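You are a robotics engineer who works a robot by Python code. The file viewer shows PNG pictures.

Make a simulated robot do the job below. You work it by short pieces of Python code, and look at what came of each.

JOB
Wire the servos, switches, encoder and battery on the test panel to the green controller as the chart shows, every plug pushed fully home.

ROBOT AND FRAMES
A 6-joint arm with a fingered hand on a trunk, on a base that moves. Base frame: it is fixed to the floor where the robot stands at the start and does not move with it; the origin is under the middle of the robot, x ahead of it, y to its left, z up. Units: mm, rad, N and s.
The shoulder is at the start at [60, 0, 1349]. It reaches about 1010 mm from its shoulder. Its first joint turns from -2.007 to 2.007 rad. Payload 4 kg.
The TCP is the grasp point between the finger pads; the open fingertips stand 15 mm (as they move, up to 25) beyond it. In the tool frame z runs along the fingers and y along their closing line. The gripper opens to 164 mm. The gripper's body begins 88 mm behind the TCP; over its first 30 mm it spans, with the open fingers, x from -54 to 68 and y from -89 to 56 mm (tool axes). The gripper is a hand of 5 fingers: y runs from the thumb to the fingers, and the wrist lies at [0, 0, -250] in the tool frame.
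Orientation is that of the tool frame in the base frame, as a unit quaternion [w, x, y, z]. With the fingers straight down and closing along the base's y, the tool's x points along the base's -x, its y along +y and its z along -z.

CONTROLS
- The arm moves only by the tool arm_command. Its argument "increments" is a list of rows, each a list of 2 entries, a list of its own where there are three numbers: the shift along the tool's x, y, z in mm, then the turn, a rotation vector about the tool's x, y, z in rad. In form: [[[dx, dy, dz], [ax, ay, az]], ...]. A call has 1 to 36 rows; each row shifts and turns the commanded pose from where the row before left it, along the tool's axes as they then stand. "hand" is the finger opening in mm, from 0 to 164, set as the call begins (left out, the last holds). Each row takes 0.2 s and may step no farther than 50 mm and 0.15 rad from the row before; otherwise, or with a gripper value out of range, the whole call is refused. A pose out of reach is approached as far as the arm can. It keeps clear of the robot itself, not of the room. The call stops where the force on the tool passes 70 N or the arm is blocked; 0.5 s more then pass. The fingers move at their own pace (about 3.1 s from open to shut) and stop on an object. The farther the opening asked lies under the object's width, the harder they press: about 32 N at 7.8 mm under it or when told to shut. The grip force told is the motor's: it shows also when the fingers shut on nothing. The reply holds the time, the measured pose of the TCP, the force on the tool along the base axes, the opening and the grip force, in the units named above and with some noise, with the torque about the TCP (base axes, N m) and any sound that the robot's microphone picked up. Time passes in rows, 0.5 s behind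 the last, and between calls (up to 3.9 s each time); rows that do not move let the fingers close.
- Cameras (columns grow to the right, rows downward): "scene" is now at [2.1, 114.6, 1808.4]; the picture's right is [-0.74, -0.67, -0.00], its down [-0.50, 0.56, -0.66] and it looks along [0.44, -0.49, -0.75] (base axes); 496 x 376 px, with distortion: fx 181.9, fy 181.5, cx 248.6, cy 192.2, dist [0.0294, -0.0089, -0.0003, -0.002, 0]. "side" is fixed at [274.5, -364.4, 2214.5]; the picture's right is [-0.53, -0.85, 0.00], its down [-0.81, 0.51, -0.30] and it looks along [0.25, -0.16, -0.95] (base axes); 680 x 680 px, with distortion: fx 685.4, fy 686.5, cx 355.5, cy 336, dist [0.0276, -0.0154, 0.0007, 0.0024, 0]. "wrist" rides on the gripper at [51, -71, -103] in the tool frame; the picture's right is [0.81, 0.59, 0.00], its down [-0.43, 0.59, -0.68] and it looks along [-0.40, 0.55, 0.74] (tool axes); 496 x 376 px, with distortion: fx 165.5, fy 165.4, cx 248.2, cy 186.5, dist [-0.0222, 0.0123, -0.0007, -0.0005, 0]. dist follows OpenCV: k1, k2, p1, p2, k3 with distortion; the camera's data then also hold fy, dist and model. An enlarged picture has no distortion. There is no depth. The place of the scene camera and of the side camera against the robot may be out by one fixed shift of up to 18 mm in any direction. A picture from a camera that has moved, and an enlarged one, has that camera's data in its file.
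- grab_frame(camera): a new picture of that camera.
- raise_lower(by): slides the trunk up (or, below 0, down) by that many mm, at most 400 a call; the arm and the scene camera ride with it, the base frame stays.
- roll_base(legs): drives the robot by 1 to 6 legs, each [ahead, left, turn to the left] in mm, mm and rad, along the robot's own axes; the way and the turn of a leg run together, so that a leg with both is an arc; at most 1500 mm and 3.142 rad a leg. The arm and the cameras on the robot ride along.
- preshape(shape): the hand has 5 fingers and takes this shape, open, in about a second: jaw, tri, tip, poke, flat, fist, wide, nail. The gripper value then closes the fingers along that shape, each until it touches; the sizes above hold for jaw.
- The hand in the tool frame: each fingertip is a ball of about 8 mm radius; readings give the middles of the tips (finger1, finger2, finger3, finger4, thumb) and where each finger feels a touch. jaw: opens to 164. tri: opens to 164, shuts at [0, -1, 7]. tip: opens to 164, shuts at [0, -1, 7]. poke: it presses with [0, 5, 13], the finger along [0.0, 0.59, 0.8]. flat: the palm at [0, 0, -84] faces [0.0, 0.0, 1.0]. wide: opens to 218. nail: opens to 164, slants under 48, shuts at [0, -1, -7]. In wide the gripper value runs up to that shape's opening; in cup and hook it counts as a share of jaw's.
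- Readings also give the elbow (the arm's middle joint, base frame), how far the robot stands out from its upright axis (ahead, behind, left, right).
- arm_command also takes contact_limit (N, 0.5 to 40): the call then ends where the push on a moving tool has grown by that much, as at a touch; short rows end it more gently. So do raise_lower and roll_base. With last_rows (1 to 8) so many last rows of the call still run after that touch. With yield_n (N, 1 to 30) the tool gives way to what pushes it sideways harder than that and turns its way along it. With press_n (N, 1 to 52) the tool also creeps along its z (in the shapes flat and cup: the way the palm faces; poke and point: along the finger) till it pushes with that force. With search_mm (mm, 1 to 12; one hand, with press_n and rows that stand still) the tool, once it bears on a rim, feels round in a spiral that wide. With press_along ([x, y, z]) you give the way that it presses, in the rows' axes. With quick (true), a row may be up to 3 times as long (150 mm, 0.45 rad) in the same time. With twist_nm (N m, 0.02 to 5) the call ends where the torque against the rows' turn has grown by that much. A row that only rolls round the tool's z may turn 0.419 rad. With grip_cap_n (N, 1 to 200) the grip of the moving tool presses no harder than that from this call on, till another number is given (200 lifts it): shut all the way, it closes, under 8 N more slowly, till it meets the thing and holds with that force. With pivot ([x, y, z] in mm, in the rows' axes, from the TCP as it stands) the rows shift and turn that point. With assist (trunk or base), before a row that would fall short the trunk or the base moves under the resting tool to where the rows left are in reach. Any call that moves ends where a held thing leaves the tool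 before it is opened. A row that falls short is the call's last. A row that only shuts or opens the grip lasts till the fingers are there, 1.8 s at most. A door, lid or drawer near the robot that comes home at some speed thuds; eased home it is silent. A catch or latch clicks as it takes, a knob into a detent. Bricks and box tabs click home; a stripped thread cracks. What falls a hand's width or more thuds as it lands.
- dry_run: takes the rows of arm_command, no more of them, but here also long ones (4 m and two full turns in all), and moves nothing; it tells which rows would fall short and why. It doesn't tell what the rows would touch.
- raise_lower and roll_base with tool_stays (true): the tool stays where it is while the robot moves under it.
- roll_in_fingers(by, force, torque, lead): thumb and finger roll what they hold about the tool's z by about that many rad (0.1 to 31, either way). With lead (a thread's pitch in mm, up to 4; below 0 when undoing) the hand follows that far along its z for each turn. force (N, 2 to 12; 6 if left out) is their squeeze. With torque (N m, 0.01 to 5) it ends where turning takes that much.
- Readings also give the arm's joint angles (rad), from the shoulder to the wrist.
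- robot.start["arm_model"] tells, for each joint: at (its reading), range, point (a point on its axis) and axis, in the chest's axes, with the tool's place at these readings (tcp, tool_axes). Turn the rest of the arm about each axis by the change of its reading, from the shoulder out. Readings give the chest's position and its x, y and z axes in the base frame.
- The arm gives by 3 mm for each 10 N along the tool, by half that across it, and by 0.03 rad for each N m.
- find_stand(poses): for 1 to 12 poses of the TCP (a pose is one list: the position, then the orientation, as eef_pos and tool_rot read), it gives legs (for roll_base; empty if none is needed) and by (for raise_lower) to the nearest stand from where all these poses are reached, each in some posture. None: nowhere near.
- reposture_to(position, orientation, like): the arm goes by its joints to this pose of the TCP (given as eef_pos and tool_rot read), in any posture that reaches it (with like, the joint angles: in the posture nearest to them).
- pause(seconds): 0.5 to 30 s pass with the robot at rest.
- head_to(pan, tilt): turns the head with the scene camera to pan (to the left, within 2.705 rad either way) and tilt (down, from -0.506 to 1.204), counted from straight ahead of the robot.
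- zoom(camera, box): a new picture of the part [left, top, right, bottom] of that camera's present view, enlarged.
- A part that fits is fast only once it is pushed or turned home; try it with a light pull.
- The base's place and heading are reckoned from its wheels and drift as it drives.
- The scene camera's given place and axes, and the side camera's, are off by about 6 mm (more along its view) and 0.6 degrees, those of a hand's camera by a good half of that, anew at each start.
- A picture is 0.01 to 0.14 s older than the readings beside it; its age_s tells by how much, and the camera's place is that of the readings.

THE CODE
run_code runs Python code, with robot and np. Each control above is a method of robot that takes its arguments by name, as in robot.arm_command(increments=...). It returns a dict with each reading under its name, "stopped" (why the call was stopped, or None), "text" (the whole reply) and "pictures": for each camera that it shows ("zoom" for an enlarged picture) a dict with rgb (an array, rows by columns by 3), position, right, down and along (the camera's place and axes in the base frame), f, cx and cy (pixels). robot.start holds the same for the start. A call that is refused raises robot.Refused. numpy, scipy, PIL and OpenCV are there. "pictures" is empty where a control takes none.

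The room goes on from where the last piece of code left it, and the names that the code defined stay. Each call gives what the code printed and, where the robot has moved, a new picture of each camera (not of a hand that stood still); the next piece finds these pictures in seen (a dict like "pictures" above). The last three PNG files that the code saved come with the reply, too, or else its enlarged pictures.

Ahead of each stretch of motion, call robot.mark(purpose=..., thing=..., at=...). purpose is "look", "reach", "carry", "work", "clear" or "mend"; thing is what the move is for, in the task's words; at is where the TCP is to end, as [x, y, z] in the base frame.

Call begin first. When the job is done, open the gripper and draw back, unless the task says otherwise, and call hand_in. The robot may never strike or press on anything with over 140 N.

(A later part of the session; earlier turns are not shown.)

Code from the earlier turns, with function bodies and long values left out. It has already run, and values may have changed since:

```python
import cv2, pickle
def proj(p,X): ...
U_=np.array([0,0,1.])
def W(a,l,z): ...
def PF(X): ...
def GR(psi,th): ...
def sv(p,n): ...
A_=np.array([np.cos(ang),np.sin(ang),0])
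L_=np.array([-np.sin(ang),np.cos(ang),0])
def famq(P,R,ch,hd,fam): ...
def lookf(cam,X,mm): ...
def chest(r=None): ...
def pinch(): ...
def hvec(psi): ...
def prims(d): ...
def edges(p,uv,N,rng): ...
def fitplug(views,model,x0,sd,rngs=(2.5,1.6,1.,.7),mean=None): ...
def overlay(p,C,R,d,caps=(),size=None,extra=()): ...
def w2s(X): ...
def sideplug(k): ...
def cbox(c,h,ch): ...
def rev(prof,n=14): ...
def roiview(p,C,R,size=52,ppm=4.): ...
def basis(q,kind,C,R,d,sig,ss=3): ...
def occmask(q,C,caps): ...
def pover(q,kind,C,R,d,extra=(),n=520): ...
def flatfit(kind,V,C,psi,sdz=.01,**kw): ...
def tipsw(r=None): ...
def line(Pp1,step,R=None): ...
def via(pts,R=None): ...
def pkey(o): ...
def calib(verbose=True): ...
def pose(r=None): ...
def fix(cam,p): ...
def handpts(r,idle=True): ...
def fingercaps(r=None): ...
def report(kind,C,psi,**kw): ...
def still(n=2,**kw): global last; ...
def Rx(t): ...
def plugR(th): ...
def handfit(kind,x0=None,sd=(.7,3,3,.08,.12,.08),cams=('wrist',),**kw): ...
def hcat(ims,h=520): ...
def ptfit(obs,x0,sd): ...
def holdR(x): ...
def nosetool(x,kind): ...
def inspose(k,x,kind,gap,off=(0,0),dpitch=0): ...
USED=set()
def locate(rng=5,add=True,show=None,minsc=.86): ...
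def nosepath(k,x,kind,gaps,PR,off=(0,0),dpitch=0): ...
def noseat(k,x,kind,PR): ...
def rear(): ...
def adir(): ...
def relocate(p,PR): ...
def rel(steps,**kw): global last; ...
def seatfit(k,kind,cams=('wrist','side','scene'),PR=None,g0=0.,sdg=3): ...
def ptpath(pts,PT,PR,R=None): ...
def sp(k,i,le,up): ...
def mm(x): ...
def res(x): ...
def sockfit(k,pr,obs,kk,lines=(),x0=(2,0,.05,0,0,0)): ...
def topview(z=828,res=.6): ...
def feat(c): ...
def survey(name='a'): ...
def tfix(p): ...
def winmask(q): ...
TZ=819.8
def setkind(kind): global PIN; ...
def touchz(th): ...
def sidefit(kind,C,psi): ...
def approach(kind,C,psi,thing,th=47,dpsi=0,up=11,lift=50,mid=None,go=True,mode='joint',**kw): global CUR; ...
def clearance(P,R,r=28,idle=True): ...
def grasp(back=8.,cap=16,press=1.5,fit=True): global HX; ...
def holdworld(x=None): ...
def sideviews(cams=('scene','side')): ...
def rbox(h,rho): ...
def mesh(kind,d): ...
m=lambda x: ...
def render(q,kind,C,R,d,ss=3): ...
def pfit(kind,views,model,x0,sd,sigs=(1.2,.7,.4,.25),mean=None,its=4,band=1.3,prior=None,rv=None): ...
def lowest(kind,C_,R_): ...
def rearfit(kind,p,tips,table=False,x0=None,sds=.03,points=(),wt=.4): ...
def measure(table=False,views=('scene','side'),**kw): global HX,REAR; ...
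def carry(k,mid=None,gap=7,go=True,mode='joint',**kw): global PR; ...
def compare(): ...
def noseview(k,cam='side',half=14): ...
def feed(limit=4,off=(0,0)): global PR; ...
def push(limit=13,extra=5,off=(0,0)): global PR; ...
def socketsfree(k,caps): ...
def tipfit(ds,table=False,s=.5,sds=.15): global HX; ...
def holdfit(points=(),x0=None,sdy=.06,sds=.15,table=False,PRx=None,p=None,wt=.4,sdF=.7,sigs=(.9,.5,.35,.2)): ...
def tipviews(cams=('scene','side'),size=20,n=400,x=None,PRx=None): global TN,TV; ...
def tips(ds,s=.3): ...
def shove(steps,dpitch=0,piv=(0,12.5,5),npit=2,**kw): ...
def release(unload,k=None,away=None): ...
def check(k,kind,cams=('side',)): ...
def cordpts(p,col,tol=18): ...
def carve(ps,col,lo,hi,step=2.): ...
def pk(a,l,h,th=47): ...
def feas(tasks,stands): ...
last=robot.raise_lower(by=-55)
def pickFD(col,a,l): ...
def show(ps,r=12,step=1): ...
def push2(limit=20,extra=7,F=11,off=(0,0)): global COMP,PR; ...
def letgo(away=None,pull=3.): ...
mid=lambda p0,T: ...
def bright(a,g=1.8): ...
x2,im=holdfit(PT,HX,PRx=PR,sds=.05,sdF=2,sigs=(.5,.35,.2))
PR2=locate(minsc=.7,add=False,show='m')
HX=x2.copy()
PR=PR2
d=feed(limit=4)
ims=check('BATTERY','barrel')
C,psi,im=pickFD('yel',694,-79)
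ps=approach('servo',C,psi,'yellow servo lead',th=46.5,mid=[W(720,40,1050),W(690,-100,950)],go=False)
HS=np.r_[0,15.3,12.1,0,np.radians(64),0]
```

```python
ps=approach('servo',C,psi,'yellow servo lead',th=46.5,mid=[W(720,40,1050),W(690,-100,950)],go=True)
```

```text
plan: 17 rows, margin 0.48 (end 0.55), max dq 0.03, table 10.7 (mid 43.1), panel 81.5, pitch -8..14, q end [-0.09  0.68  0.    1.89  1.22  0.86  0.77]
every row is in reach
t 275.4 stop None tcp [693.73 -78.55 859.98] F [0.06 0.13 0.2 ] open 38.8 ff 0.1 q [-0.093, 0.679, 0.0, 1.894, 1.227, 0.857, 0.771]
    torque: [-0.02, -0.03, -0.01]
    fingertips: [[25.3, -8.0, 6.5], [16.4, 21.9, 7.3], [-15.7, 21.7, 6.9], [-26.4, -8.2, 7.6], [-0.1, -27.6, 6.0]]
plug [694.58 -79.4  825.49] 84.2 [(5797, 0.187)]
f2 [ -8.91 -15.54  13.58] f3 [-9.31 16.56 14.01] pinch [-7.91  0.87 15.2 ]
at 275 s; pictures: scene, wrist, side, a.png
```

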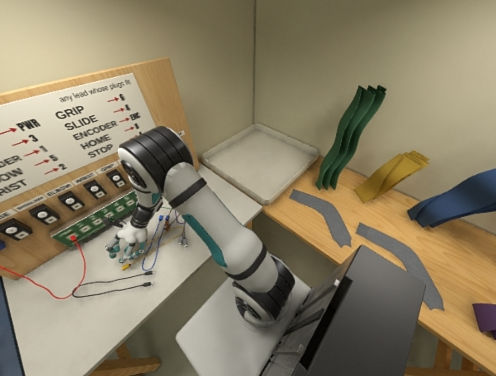

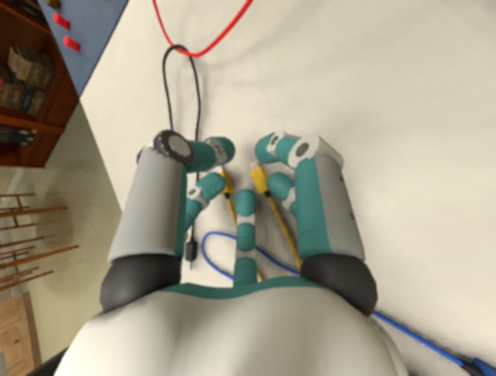

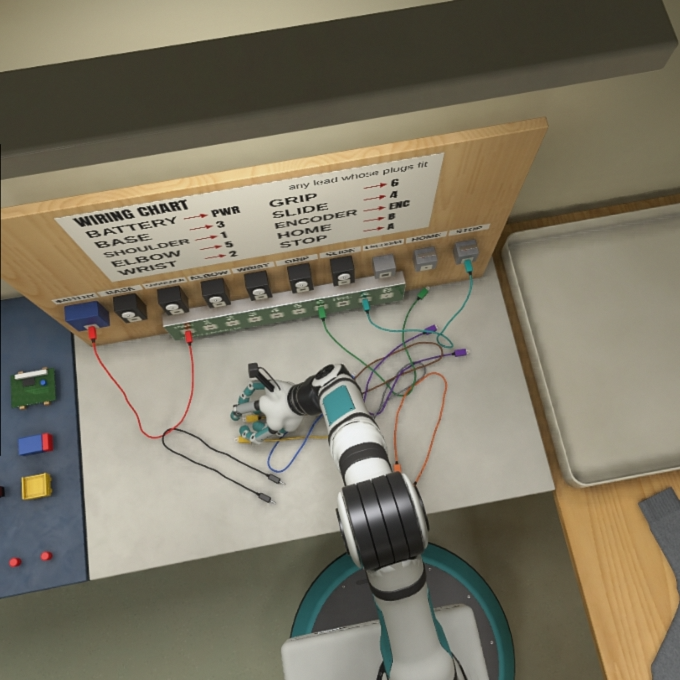

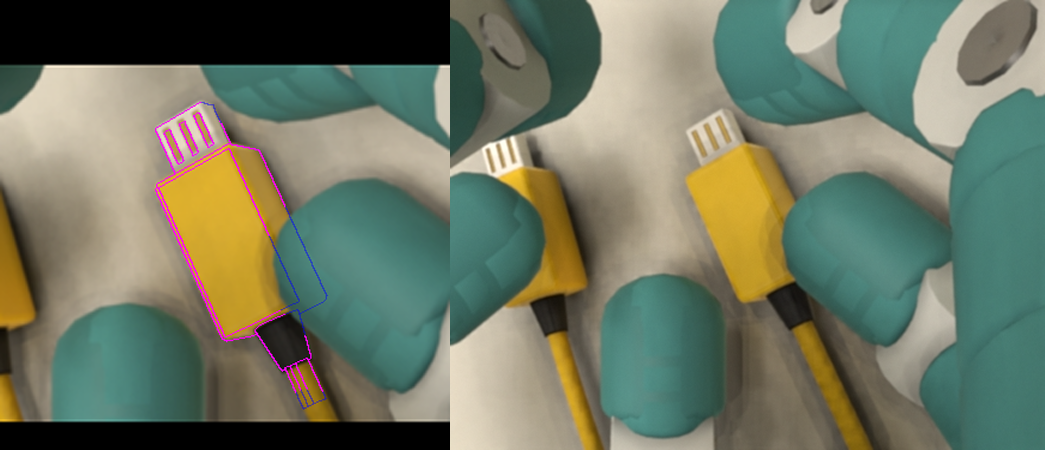

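```python
grasp(back=8,cap=18,press=1.5,fit=False);print(pinch()[2]-TZ)
measure(True,views=None)
x,im=holdfit((),HX,sds=.15,sdF=1.5)
sv(hcat([im]+tipviews(),380),'b')
mid=lambda p0,T:[p0+90*U_+15*L_,T-100*A_+35*U_+15*L_]
ps=carry('3',mid=mid,gap=8,go=False,s0=.12,s1=.9);show(ps,12,2)
```

```text
t 276.4 stop None tcp [695.55 -78.85 848.38] F [-0.88 -0.77  2.3 ] open 38.9 ff 0.0 q [-0.091, 0.707, 0.0, 1.883, 1.239, 0.85, 0.75]
    torque: [-0.03, 0.01, 0.02]
    fingertips: [[25.3, -8.0, 6.5], [15.8, 20.8, 6.2], [-15.8, 21.3, 7.9], [-26.4, -8.2, 7.6], [-0.1, -27.6, 6.0]]
    touch: [-, [14.5, 28.1, 12.9], [-16.0, 28.4, 12.4], -, -]
t 278.6 stop None tcp [695.44 -78.4  848.18] F [0.06 0.67 0.9 ] open 6.8 ff 17.6 q [-0.091, 0.709, 0.0, 1.883, 1.243, 0.852, 0.749]
    mean force: [-0.1, -0.07, 0.66]
    torque: [0.02, 0.01, 0.02]
    fingertips: [[7.0, 1.7, 7.4], [11.7, 11.8, 3.9], [-12.2, 11.9, 4.5], [-4.5, 2.1, 8.0], [-0.1, -5.7, 5.7]]
    touch: [-, [7.8, 10.5, 4.4], [-7.5, 9.6, 4.9], -, -]
9.112076508733253
hold [ 0.28 14.59 12.1 ] roll,slant,yaw [ 0.78 69.29 -1.81] nose [ 0.92  7.52 30.8 ] priors [-0.19  0.11 -0.23] [(2385, 0.439)]
hold [ 0.67 14.51 12.43] roll,slant,yaw [ 1.29 67.26 -4.09] nose [ 2.1   6.8  30.83] priors [-0.06  0.29] [(2261, 0.402)] low 0.06
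scene model tip at [189.72 208.96] per mm up [-6.59 -4.88] left [3.92 9.66] ahead [-9.79  9.46]
side model tip at [189.16 201.  ] per mm up [-1.95 -2.24] left [ 0.09 11.9 ] ahead [-10.33   1.5 ]
plan: 19 rows, margin 0.10 (end 0.10), max dq 0.04, table 3.5 (mid 28.1), panel 14.7, pitch -18..19, q end [-0.38  0.7   0.    1.98  0.48 -0.79  2.91]
every row is in reach
[695. -86. 836.] [ 11. 115.] head 83 pitch -23 roll 0 [-0.09  0.69  0.    1.89  1.23  0.85  0.76]
[700. -83. 870.] [ 46. 110.] head 79 pitch -27 roll -1 [-0.13  0.59  0.    1.92  1.16  0.78  0.92]
[709. -85. 889.] [ 66. 106.] head 65 pitch -34 roll -4 [-0.21  0.48  0.    1.97  1.07  0.55  1.21]
[719. -88. 900.] [ 76. 105.] head 49 pitch -36 roll -9 [-0.29  0.42  0.    2.02  0.97  0.31  1.5 ]
[732. -93. 907.] [ 81. 107.] head 33 pitch -33 roll -13 [-0.35  0.39  0.    2.07  0.88  0.07  1.8 ]
[747. -98. 911.] [ 82. 101.] head 20 pitch -26 roll -16 [-0.4   0.4   0.    2.1   0.78 -0.17  2.1 ]
[ 766. -103.  911.] [81. 89.] head 11 pitch -17 roll -14 [-0.43  0.45  0.    2.12  0.68 -0.41  2.39]
[ 789. -110.  908.] [76. 69.] head 5 pitch -8 roll -8 [-0.44  0.53  0.    2.12  0.59 -0.63  2.68]
[ 822. -117.  900.] [64. 40.] head 0 pitch 0 roll 0 [-0.41  0.65  0.    2.06  0.51 -0.82  2.91]
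[ 847. -121.  892.] [56. 15.] head 0 pitch 0 roll 0 [-0.38  0.7   0.    1.98  0.48 -0.79  2.91]
at 287 s; pictures: scene, wrist, side, a.png, b.png
```

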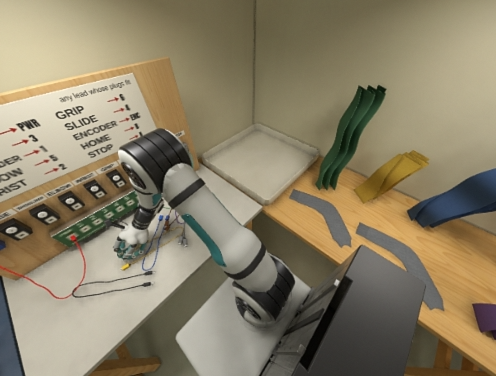

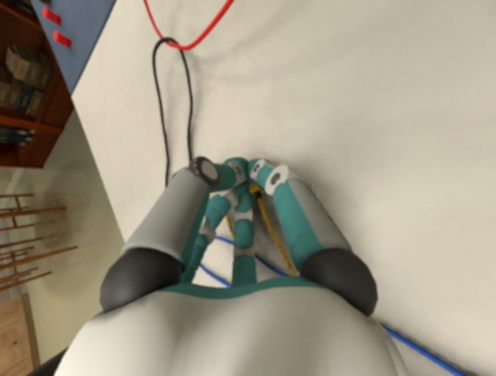

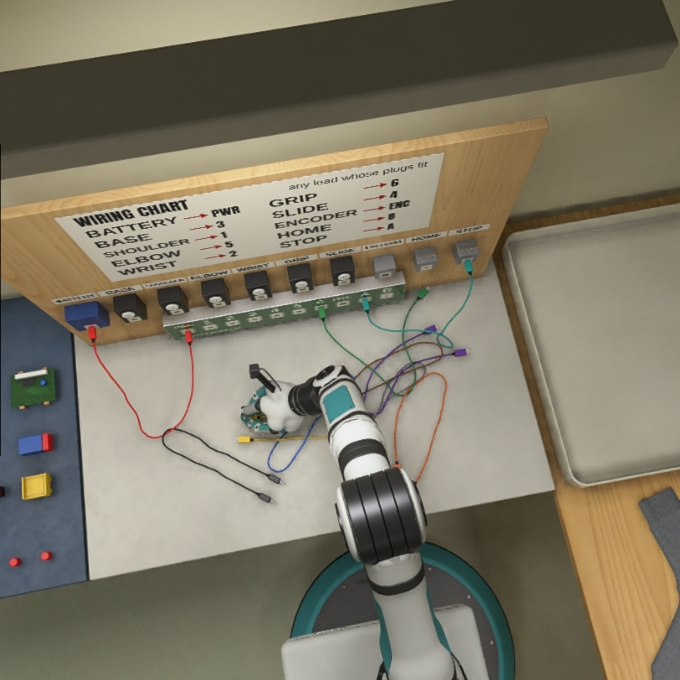

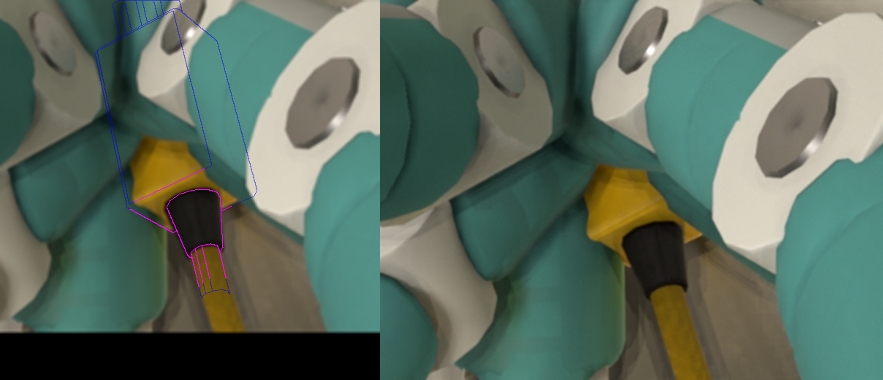

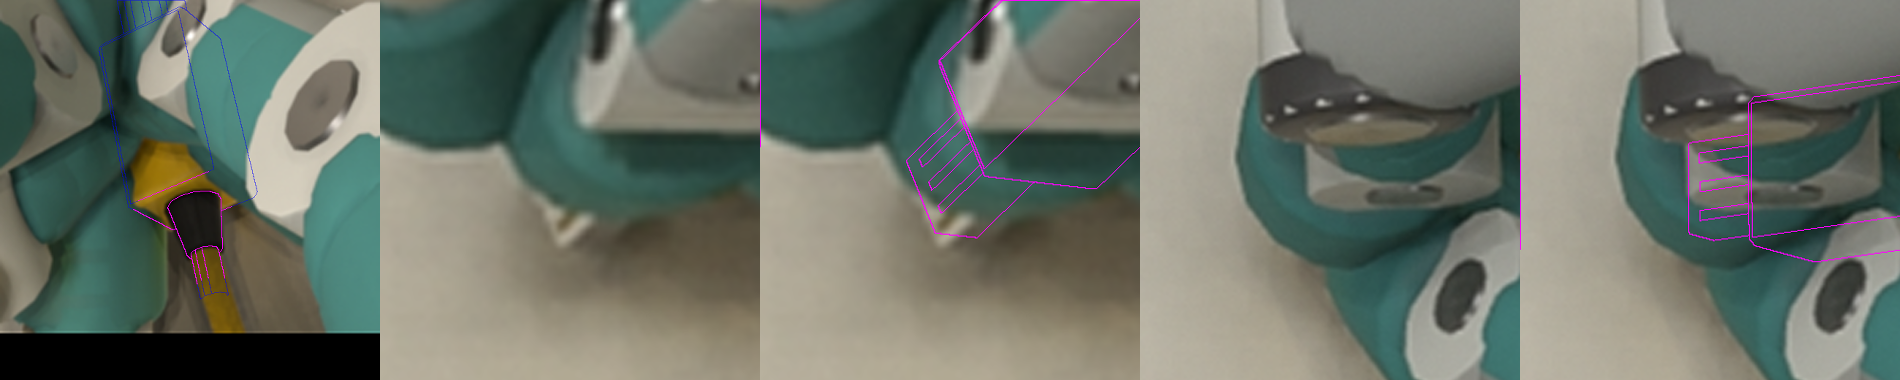

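```python
x,im=holdfit(tips({'scene':(7,13)},.3),HX,sds=.1,sdF=1.5,table=True,sigs=(.5,.35,.2))
HX=x.copy();HX[3]=0
ps=carry('3',mid=mid,gap=8,go=True,s0=.12,s1=.9)
x,im=holdfit((),HX,PRx=PR,sds=.05,sdy=.03,sdF=1.5,sigs=(.5,.35,.2))
sv(hcat([im]+[bright(i,1.4) for i in tipviews(size=14,n=380,x=x,PRx=PR)],380),'b')
```

```text
hold [-0.24 14.82 12.36] roll,slant,yaw [-0.27 69.22 -0.48] nose [-0.07  7.72 31.05] priors [ 0.11 -0.64 -1.12 -0.37 -0.59] [(2327, 0.438)] low -0.45
plan: 19 rows, margin 0.10 (end 0.10), max dq 0.04, table 3.5 (mid 28.1), panel 14.8, pitch -18..19, q end [-0.39  0.7   0.    1.98  0.52 -0.79  2.9 ]
every row is in reach
t 294.9 stop None tcp [ 846.67 -122.06  912.94] F [-0.45  0.04 -0.4 ] open 7.3 ff 17.2 q [-0.391, 0.705, 0.0, 1.977, 0.508, -0.796, 2.911]
    torque: [-0.01, 0.03, -0.01]
    fingertips: [[5.6, 3.7, 6.5], [11.7, 11.8, 3.9], [-12.2, 11.9, 4.5], [-4.4, 3.1, 7.0], [-0.1, -5.7, 5.7]]
    touch: [-, [7.7, 9.7, 4.4], -, -, -]
located by ['4', '5', 'SHOULDER', 'ELBOW'] shift [-0.09  0.88 -0.34] turn mrad [ 0.65 -0.11  0.24] sd [0.12 0.11 0.14] chi 0.08
nose in, left, up [-8.34  0.57 -1.2 ] yaw, pitch [0.21 0.17]
hold [ 0.23 14.87 12.01] roll,slant,yaw [ 1.28 71.11 -1.94] nose [ 0.9   8.4  30.93] priors [-0.31 -0.07] [(2370, 0.382)] low 68.69
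scene model tip at [183.61 180.59] per mm up [-9.   -8.89] left [-16.78   9.51] ahead [-5.89 -8.9 ]
side model tip at [187.99 177.37] per mm up [-1.9  -4.17] left [-13.06   1.95] ahead [ -1.51 -12.13]
at 302 s; pictures: scene, wrist, side, a.png, b.png
```

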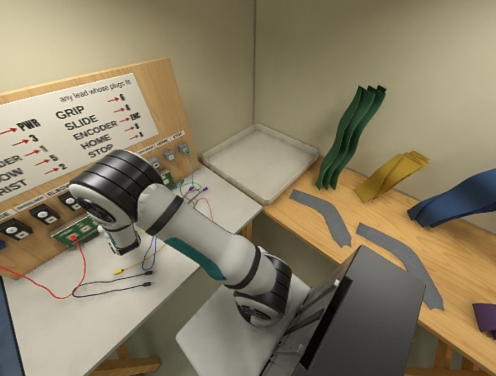

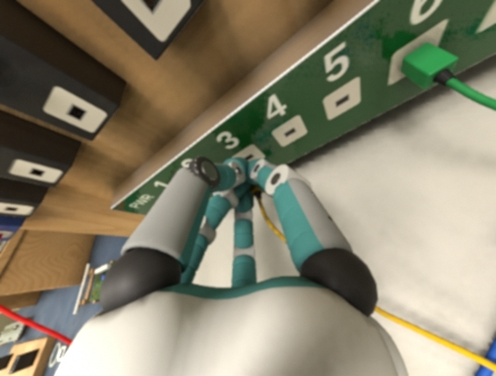

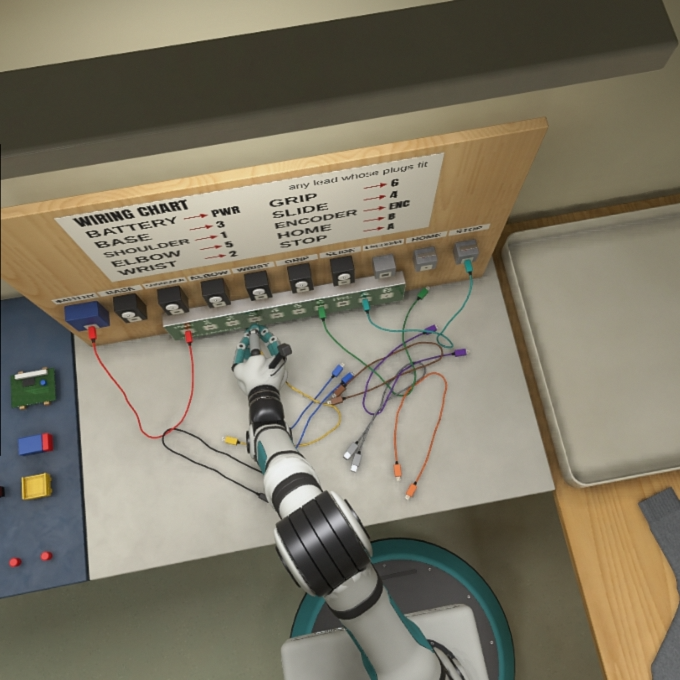

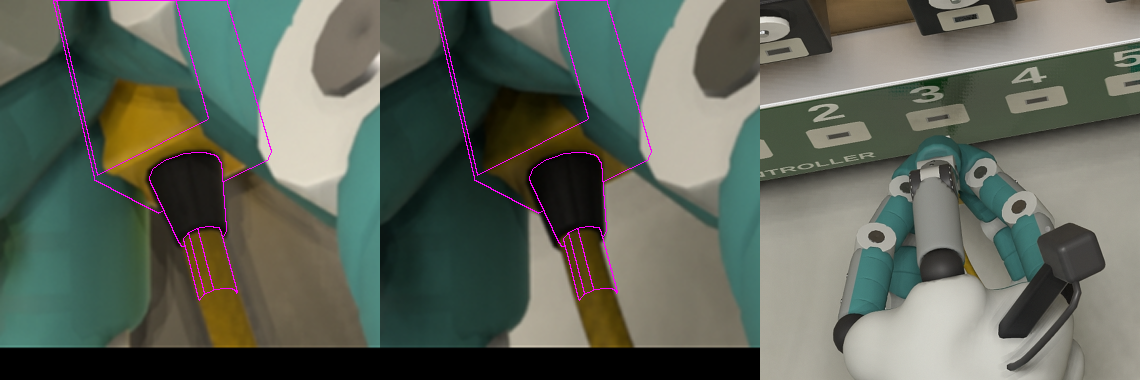

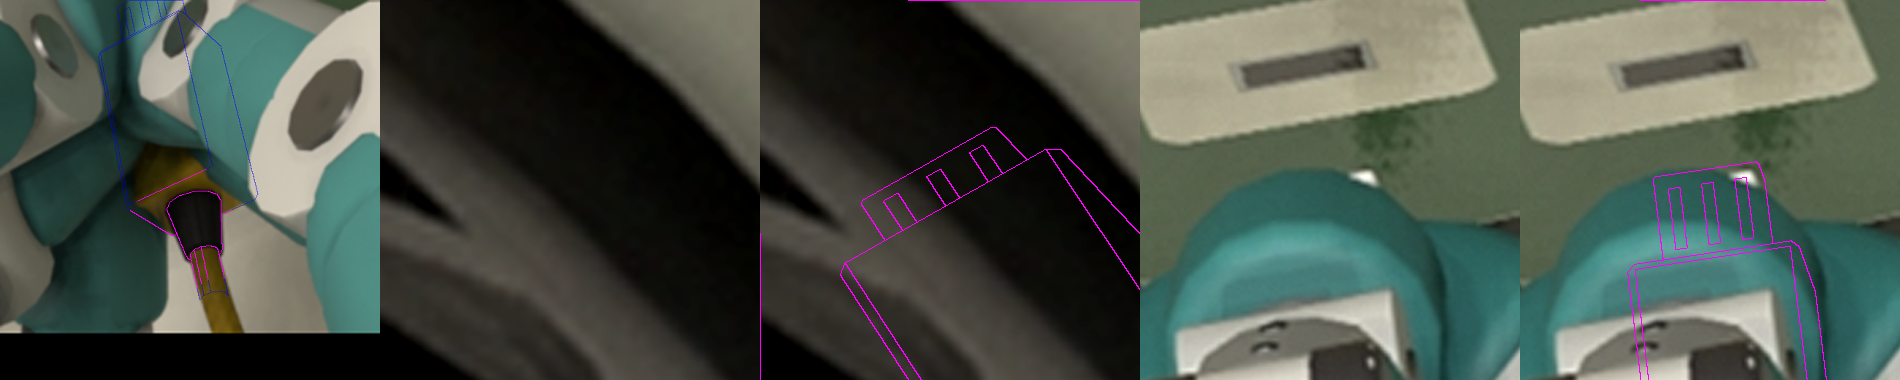

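```python
x2,im=holdfit(tips({'side':(-4,8)},.2),x,PRx=PR,sds=.05,sdy=.03,sdF=1.5,sigs=(.5,.35,.2))
HX=x2.copy();HX[3]=0;REAR=rear()
print(famq(*inspose('3',HX,'servo',5),*chest(),1))
d=feed(limit=4)
if d[0]>2.: push2(extra=7)
compare()
```

```text
hold [ 0.08 15.24 11.96] roll,slant,yaw [ 1.66 73.18 -1.  ] nose [ 0.43  9.45 31.11] priors [-0.11 -0.12  0.13 -0.  ] [(2377, 0.414)] low 67.92
[-0.39  0.74  0.    1.98  0.47 -0.89  2.95]
nose in, left, up [-8.89  0.05 -2.84] yaw, pitch [-0.32 -3.79]
t 308.9 stop stopped in row 10: the force on the tool changed by as much as was asked; the commanded pose now lies on the row's line, as far along as the tool got tcp [ 857.85 -121.06  913.05] F [-1.5   1.67 -0.2 ] open 7.3 ff 17.9 q [-0.386, 0.747, 0.0, 1.95, 0.473, -0.867, 2.941]
    torque: [-0.01, 0.0, 0.02]
    fingertips: [[5.6, 3.7, 6.5], [11.7, 11.8, 3.9], [-12.2, 11.9, 4.5], [-4.4, 3.1, 7.0], [-0.1, -5.7, 5.7]]
    touch: [-, [8.1, 9.0, 3.9], -, -, -]
    stopped in row 10: the force on the tool changed by as much as was asked; the commanded pose now lies on the row's line, as far along as the tool got
located by ['5', 'BASE', 'SHOULDER', 'ELBOW'] shift [-0.64 -0.28  0.33] turn mrad [ 1.28 -0.07 -1.28] sd [0.13 0.13 0.13] chi 0.08
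nose in, left, up [ 2.93  0.06 -0.39] yaw, pitch [-0.22 -0.17]
nose in, left, up [ 2.93  0.06 -0.39] yaw, pitch [-0.22 -0.17]
t 314.2 stop None tcp [ 865.14 -121.68  914.16] F [-14.01   1.04   4.3 ] open 7.4 ff 0.0 q [-0.372, 0.761, 0.0, 1.922, 0.454, -0.852, 2.937]
    torque: [0.06, 0.04, 0.01]
    fingertips: [[7.0, 2.5, 7.7], [12.8, 14.1, 4.9], [-13.7, 13.7, 4.1], [-6.0, 2.7, 8.0], [-0.4, -8.2, 5.9]]
    touch: [[3.7, -0.6, 11.4], -, [-8.5, 12.4, 5.5], -, [1.8, -4.2, 9.2]]
    heard: snap
located by ['5', 'SHOULDER', 'ELBOW'] shift [-0.31 -0.74 -0.2 ] turn mrad [-0.21 -0.04  0.47] sd [0.13 0.13 0.13] chi 0.1
nose in, left, up [10.59 -0.9   0.24] yaw, pitch [ 0.29 -0.07]
at 314 s; pictures: scene, wrist, side, a.png
```

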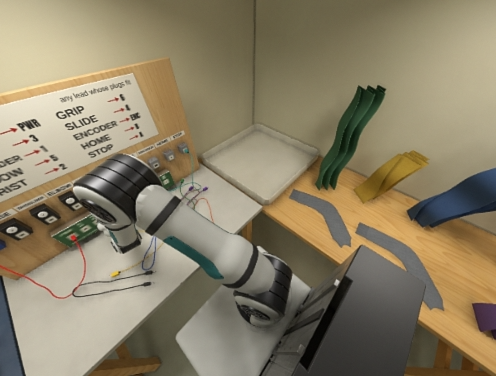

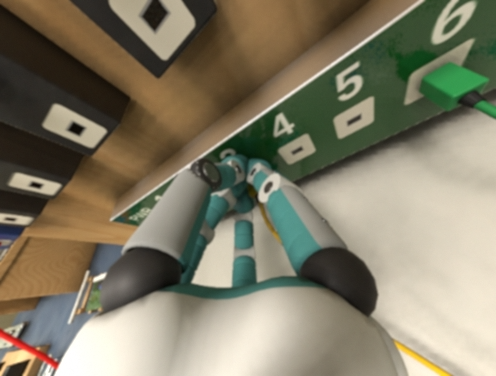

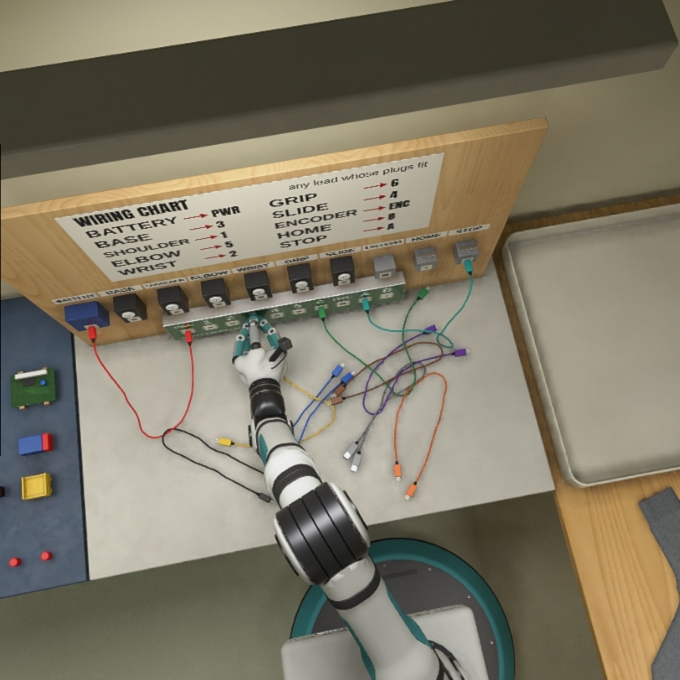

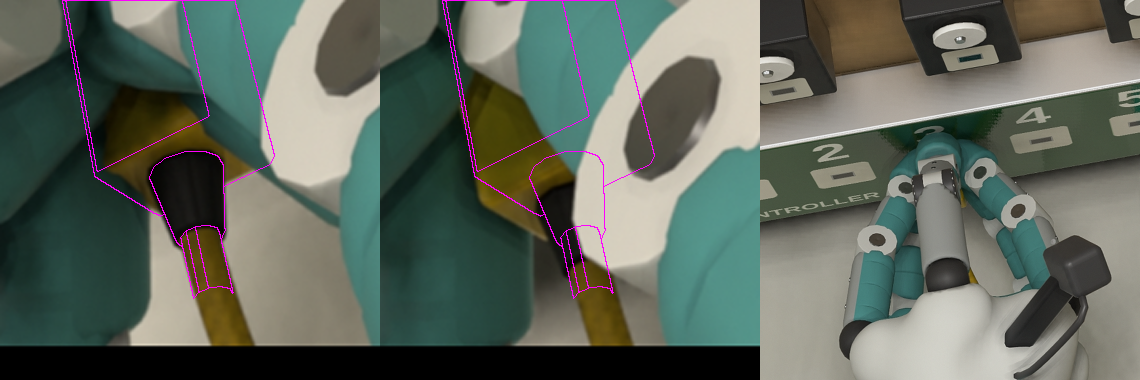

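```python
letgo(pull=0.)
ims=check('3','servo');FD=survey('b');sv(hcat(ims+[lookf('side',W(700,-270,825),70)],600),'a')
```

```text
t 315.2 stop stopped in row 3: the held thing left the tool; the commanded pose is now the measured one tcp [ 865.63 -121.66  913.63] F [-0.9   0.94 -2.  ] open 6.4 ff 17.8 q [-0.375, 0.759, 0.0, 1.927, 0.454, -0.86, 2.939]
    torque: [-0.01, 0.0, 0.03]
    fingertips: [[4.9, 4.4, 8.4], [11.8, 12.6, 4.2], [-12.8, 13.1, 5.3], [-5.7, 3.4, 8.0], [-0.1, -6.1, 4.3]]
    touch: [-, [8.1, 10.6, 3.8], [-8.2, 9.5, 4.2], -, -]
    stopped in row 3: the held thing left the tool; the commanded pose is now the measured one
t 317.0 stop None tcp [ 863.9  -121.99  911.92] F [-2.53 -0.11  0.2 ] open 7.0 ff 1.5 q [-0.375, 0.759, 0.0, 1.927, 0.457, -0.86, 2.937]
    mean force: [-2.2, 0.63, 0.23]
    torque: [0.03, 0.0, -0.05]
    fingertips: [[6.3, 1.9, 9.0], [12.2, 15.0, 5.8], [-13.2, 14.1, 5.6], [-6.7, 1.1, 9.2], [-0.3, -8.8, 5.5]]
    touch: [-, [8.3, 13.5, 6.1], [-8.1, 13.2, 6.1], -, -]
t 318.1 stop stopped in row 3: the held thing left the tool; the commanded pose is now the measured one tcp [ 862.54 -121.22  912.56] F [-1.56  0.15 -0.4 ] open 6.9 ff 0.7 q [-0.379, 0.757, 0.0, 1.934, 0.457, -0.866, 2.939]
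    torque: [0.03, 0.03, -0.01]
    fingertips: [[6.5, 1.2, 9.4], [13.0, 16.3, 6.0], [-13.2, 16.3, 5.8], [-6.4, 0.7, 8.8], [0.5, -10.1, 7.3]]
    touch: [-, [6.9, 16.0, 5.6], [-5.8, 16.2, 7.0], -, -]
    stopped in row 3: the held thing left the tool; the commanded pose is now the measured one
3 gap to plate 0.3 yaw, pitch [0. 0.] [0. 0.] [None]
0 red [894.  31.] 5
1 blk [ 692. -394.] -81
2 blk [ 481. -180.] 113
3 blk [ 469. -152.] -66
4 blk [ 452. -192.] -72
5 blk [ 442. -162.] 108
6 yel [656. -14.] 71
7 teal [ 895. -357.] 0
8 blue [ 761. -270.] -50
9 brown [ 718. -266.] 118
10 brown [ 699. -257.] 95
11 grey [ 774. -142.] -31
12 grey [ 571. -275.] 150
13 grey [ 485. -211.] -67
14 grey [ 471. -217.] -72
15 green [ 895. -259.] 0
16 green [ 897. -484.] -52
17 purp [ 752. -533.] -93
18 org [ 535. -352.] 174
19 org [ 492. -371.] 138
at 334 s; pictures: scene, wrist, side, b.png, a.png
```

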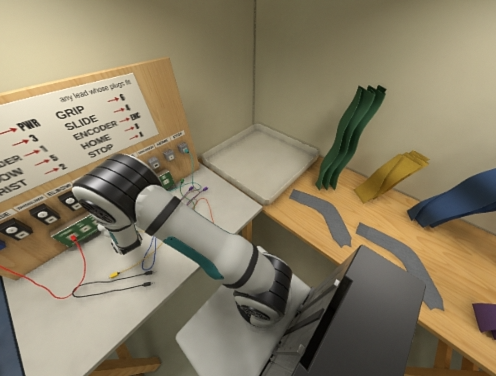

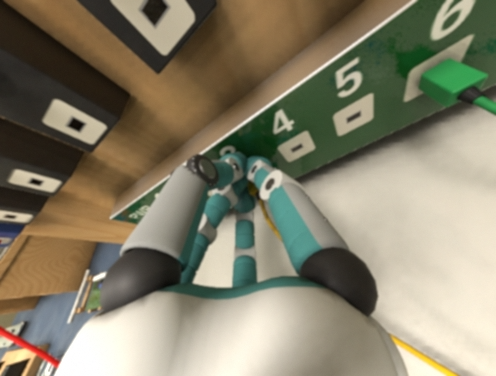

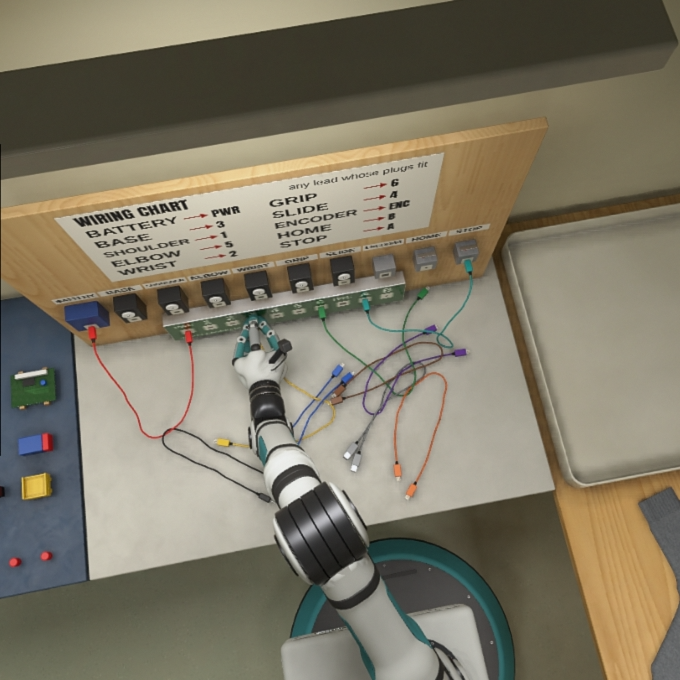

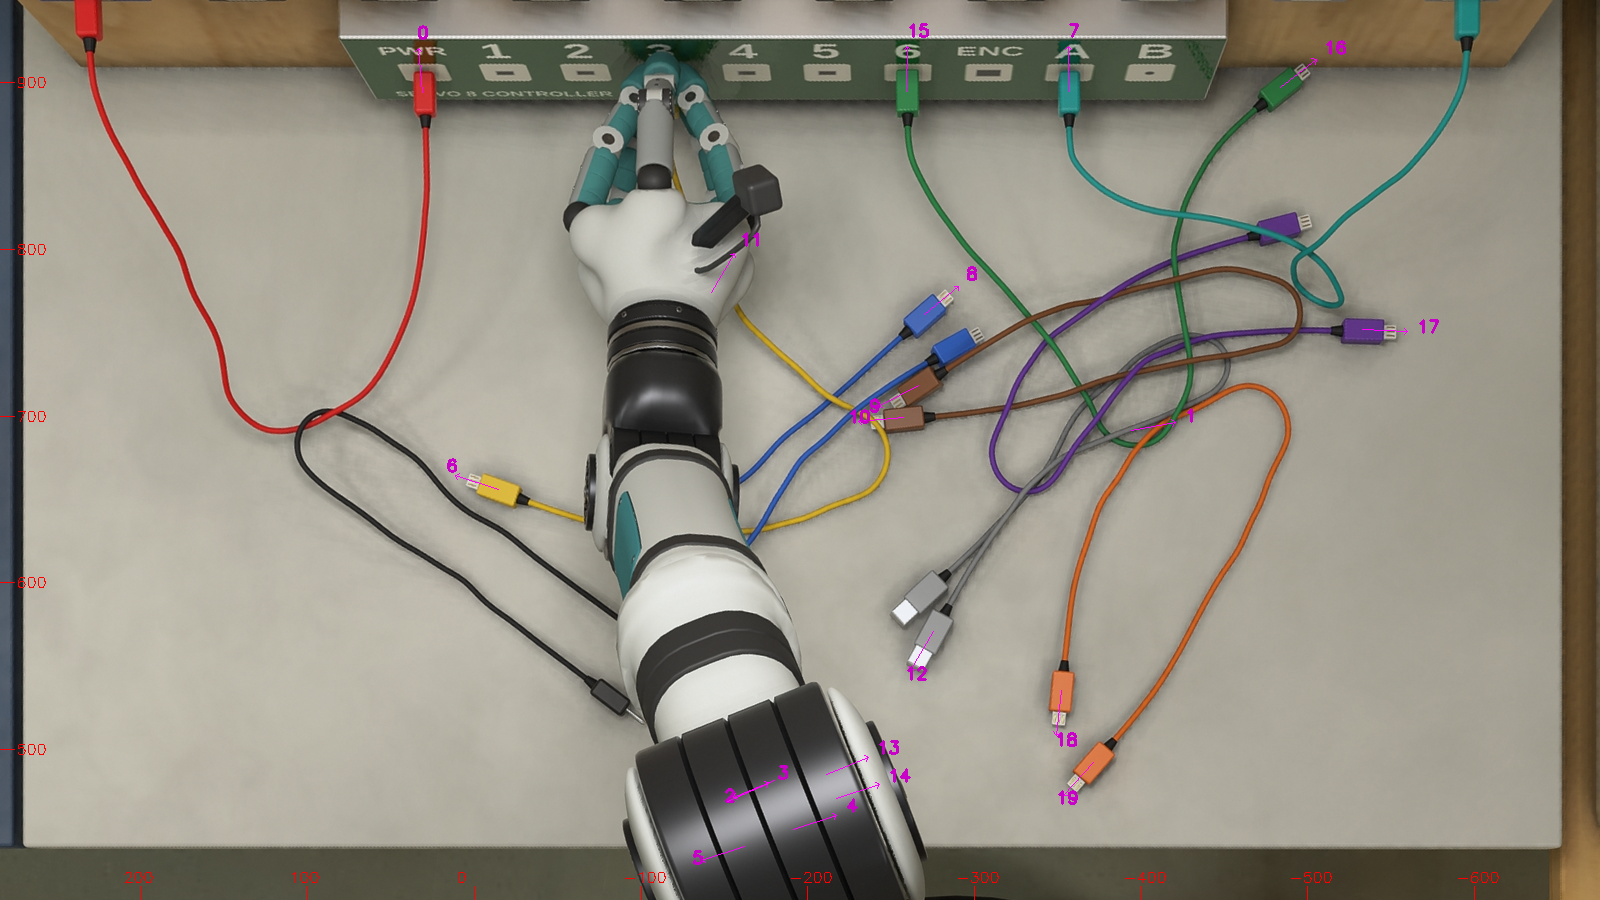

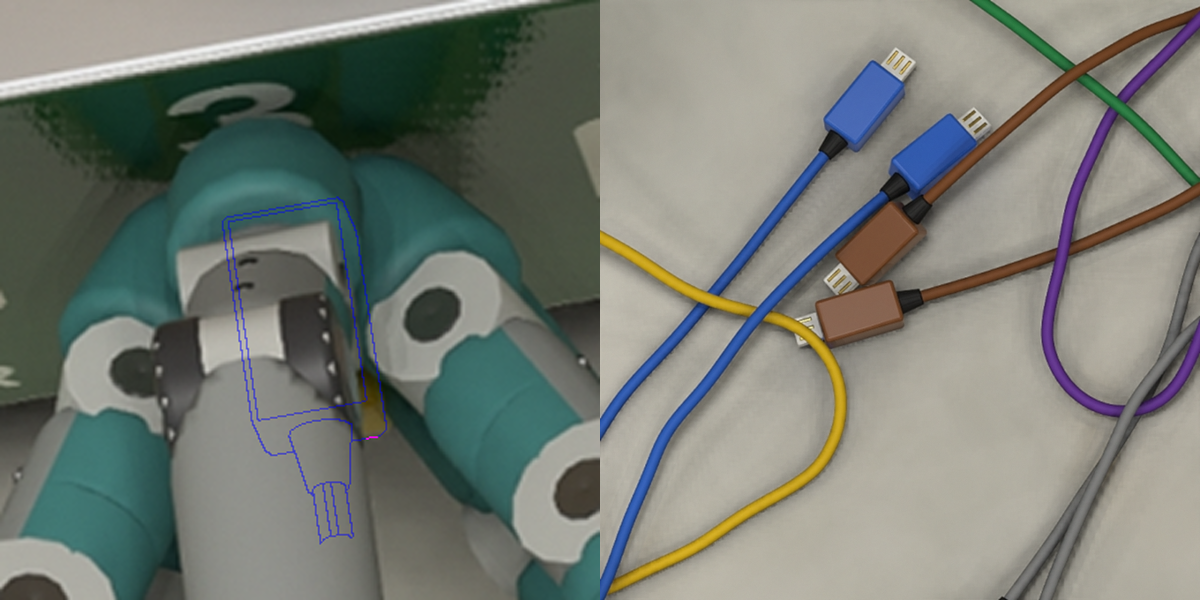

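```python
def release(unload,k=None,away=None,slide=7.5):
    k=k or CUR['k'];P=pose()[0]
    if unload: rel(unload)
    robot.mark(purpose='clear',thing=CUR['thing'],at=(P-95*A_+70*U_).tolist())
    if unload: rel([(0,0,0)]*3,grip_cap_n=1)
    a0=PF(pose()[0])[0]
    for it in range(3):
        d=slide-(a0-PF(pose()[0])[0])
        if d<1.5: break
        n=int(np.ceil(d/2));rel([(-d/n,0,0)]*n,contact_limit=8)
        if last['stopped'] and 'held thing' not in last['stopped']: return
        if not last['stopped']: break
    rel(away or [(-2,0,0),(-4,0,0),(-8,0,3),(-14,0,12),(-18,0,20),(-18,0,22),(-12,0,16),(-5,0,7)],hand=38,grip_cap_n=16)
    USED.add(k)
release(None,slide=7.,away=[(-2,0,0),(-4,0,0),(-8,0,3),(-14,2,12),(-18,6,18),(-16,8,16),(-9,6,9),(-3,2,3)])
ims=check('3','servo');FD=survey('b');sv(hcat(ims+[lookf('side',W(650,-40,825),70)],600),'a')
```

```text
t 336.0 stop None tcp [ 855.01 -121.43  913.1 ] F [ 1.06 -0.24  0.8 ] open 6.8 ff 0.8 q [-0.384, 0.747, 0.0, 1.957, 0.459, -0.88, 2.943]
    torque: [0.02, 0.01, 0.0]
    fingertips: [[6.5, 1.2, 9.4], [14.3, 16.3, 6.5], [-14.1, 15.6, 6.9], [-6.4, 0.7, 8.8], [0.5, -10.1, 7.3]]
    touch: [-, [6.9, 16.7, 6.8], [-5.8, 15.8, 8.7], -, -]
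t 338.8 stop None tcp [781.57 -97.75 974.25] F [ 0.17 -0.15  0.4 ] open 37.5 ff 0.0 q [-0.503, 0.508, 0.0, 2.178, 0.611, -0.887, 2.873]
    torque: [0.01, 0.01, -0.01]
    fingertips: [[26.0, -7.7, 6.9], [15.8, 22.6, 5.5], [-16.3, 21.0, 6.2], [-25.6, -9.3, 7.2], [0.0, -27.0, 6.1]]
3 gap to plate -0.23 yaw, pitch [1.99 4.93] [ 0.19 -0.06] [(5597, 0.235)]
0 red [894.  31.] 5
1 blk [ 692. -394.] -80
2 yel [ 895. -115.] 5
3 yel [656. -14.] 70
4 teal [ 895. -357.] 0
5 blue [ 761. -270.] -50
6 brown [ 718. -266.] 118
7 brown [ 699. -257.] 98
8 grey [ 723. -342.] 130
9 grey [696. -42.] 45
10 grey [ 571. -275.] 150
11 green [ 895. -260.] 1
12 green [ 897. -484.] -52
13 purp [ 752. -533.] -93
14 org [ 535. -352.] 174
15 org [ 492. -371.] 138
at 339 s; pictures: scene, wrist, side, b.png, a.png
```

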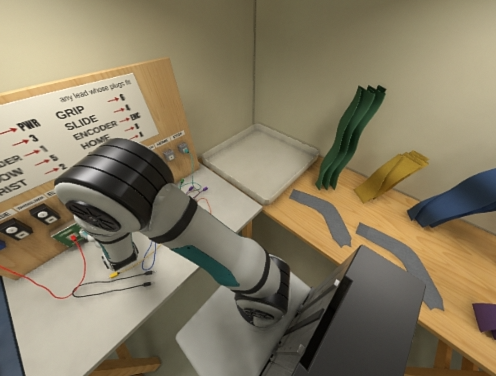

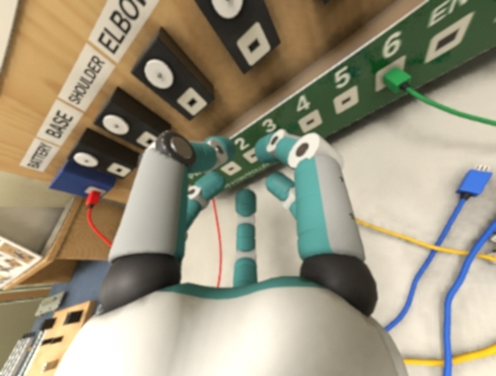

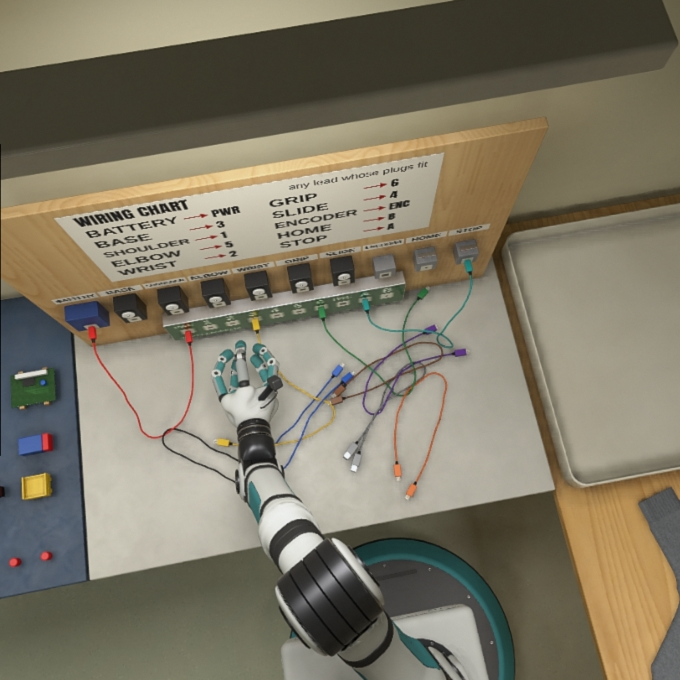

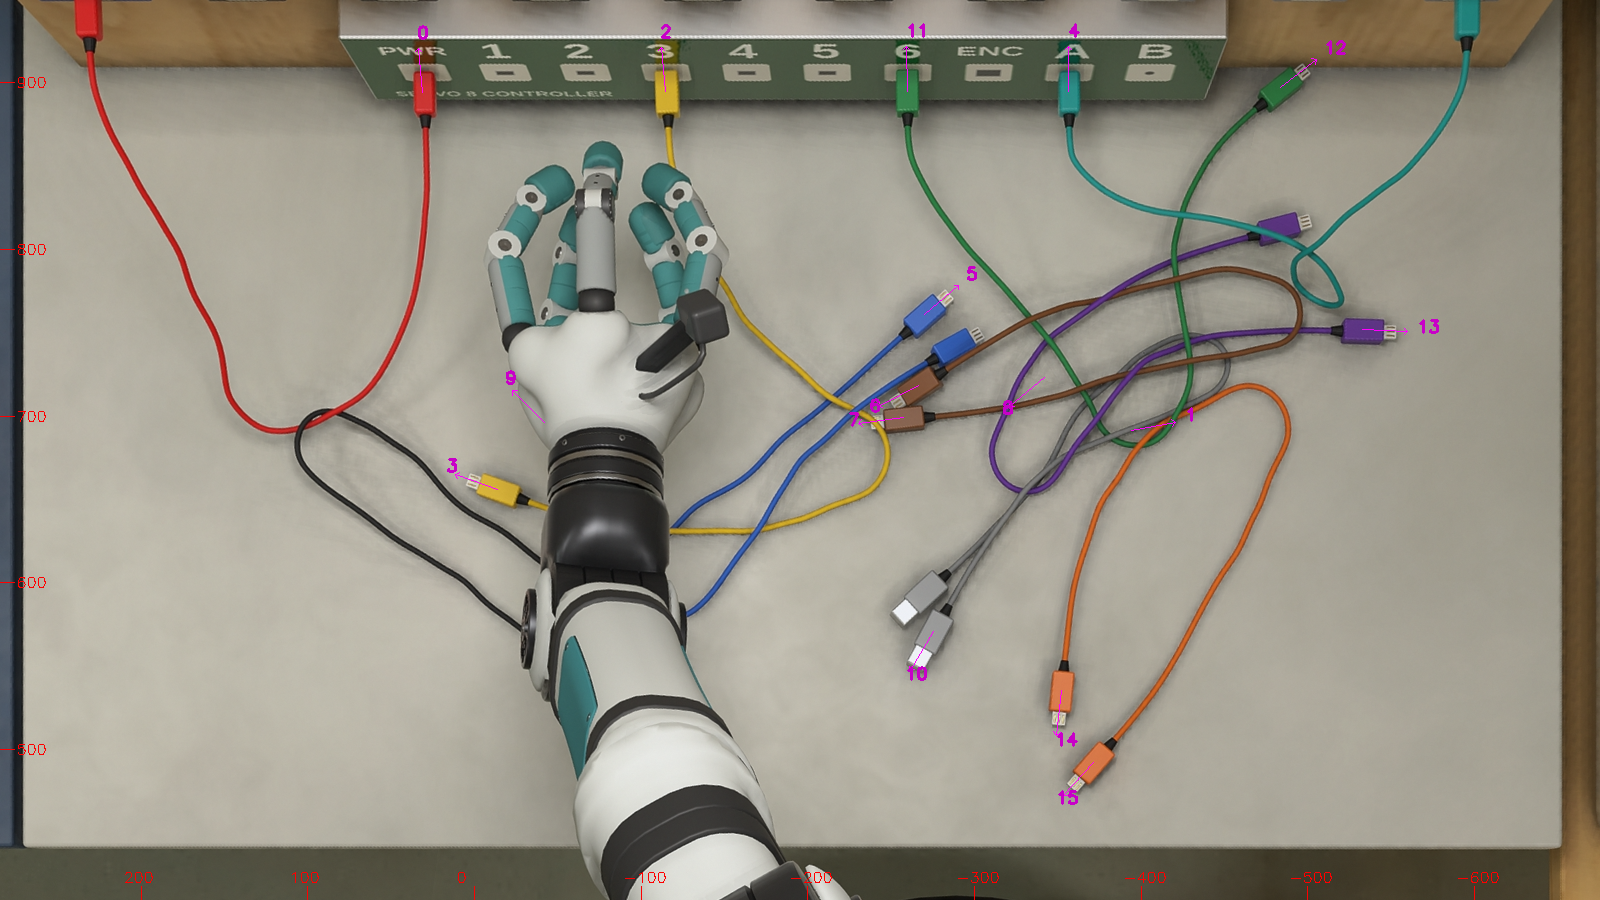

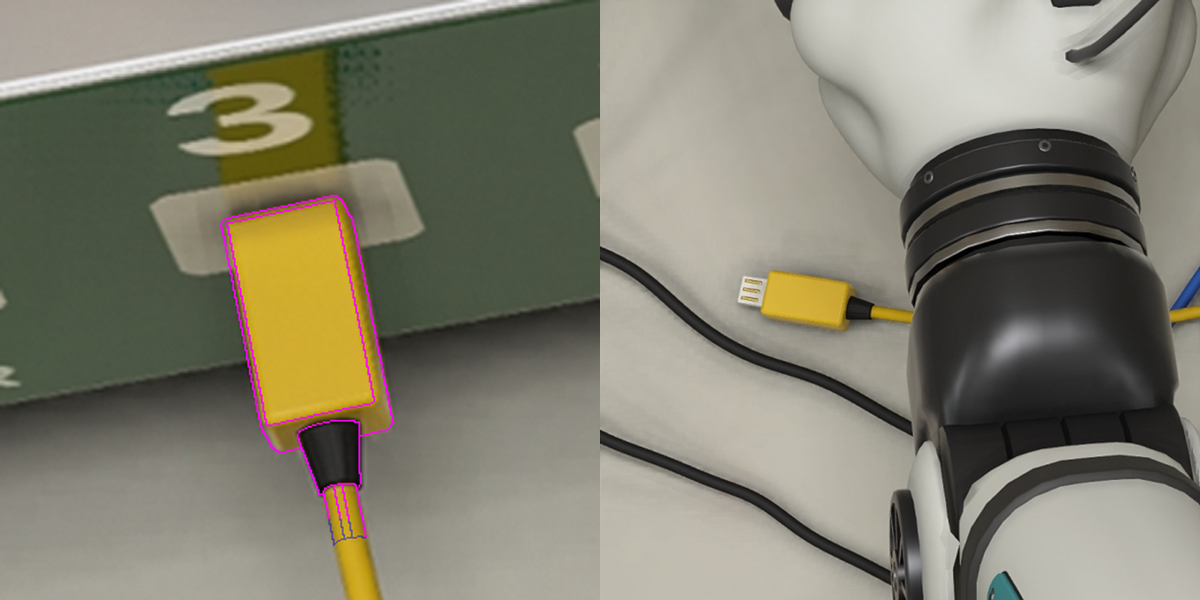

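```python
C,psi,im=pickFD('yel',656,-14)
p1=lookf('side',C,60);p2=lookf('scene',C,60)
def drawfingers(p,C,psi,th=46.5,r=27,back=8,lat=0):
    R1=GR(psi,np.radians(th));G=C-back*hvec(psi)+lat*np.cross(U_,hvec(psi));G[2]=touchz(np.radians(th));P=G-R1@np.array([0,20,7.]);H=handpts(r,False);im=p['rgb'].copy()
    for i in list(range(7,10))+[11,12]+list(range(14,17))+[18,19]:
        X=P+R1@H[i,:3];u,v=proj(p,X);rr=H[i,3]*p['f']/((X-p['position'])@p['along']);cv2.circle(im,(int(u),int(v)),int(rr),(255,0,255),1)
    return im
sv(hcat([drawfingers(p1,C,psi),drawfingers(p2,C,psi)],680),'a')
```

```text
side fit [655.62 -14.45 825.5 ] 69.8 [(6217, 0.181)]
at 339 s; pictures: a.png
```

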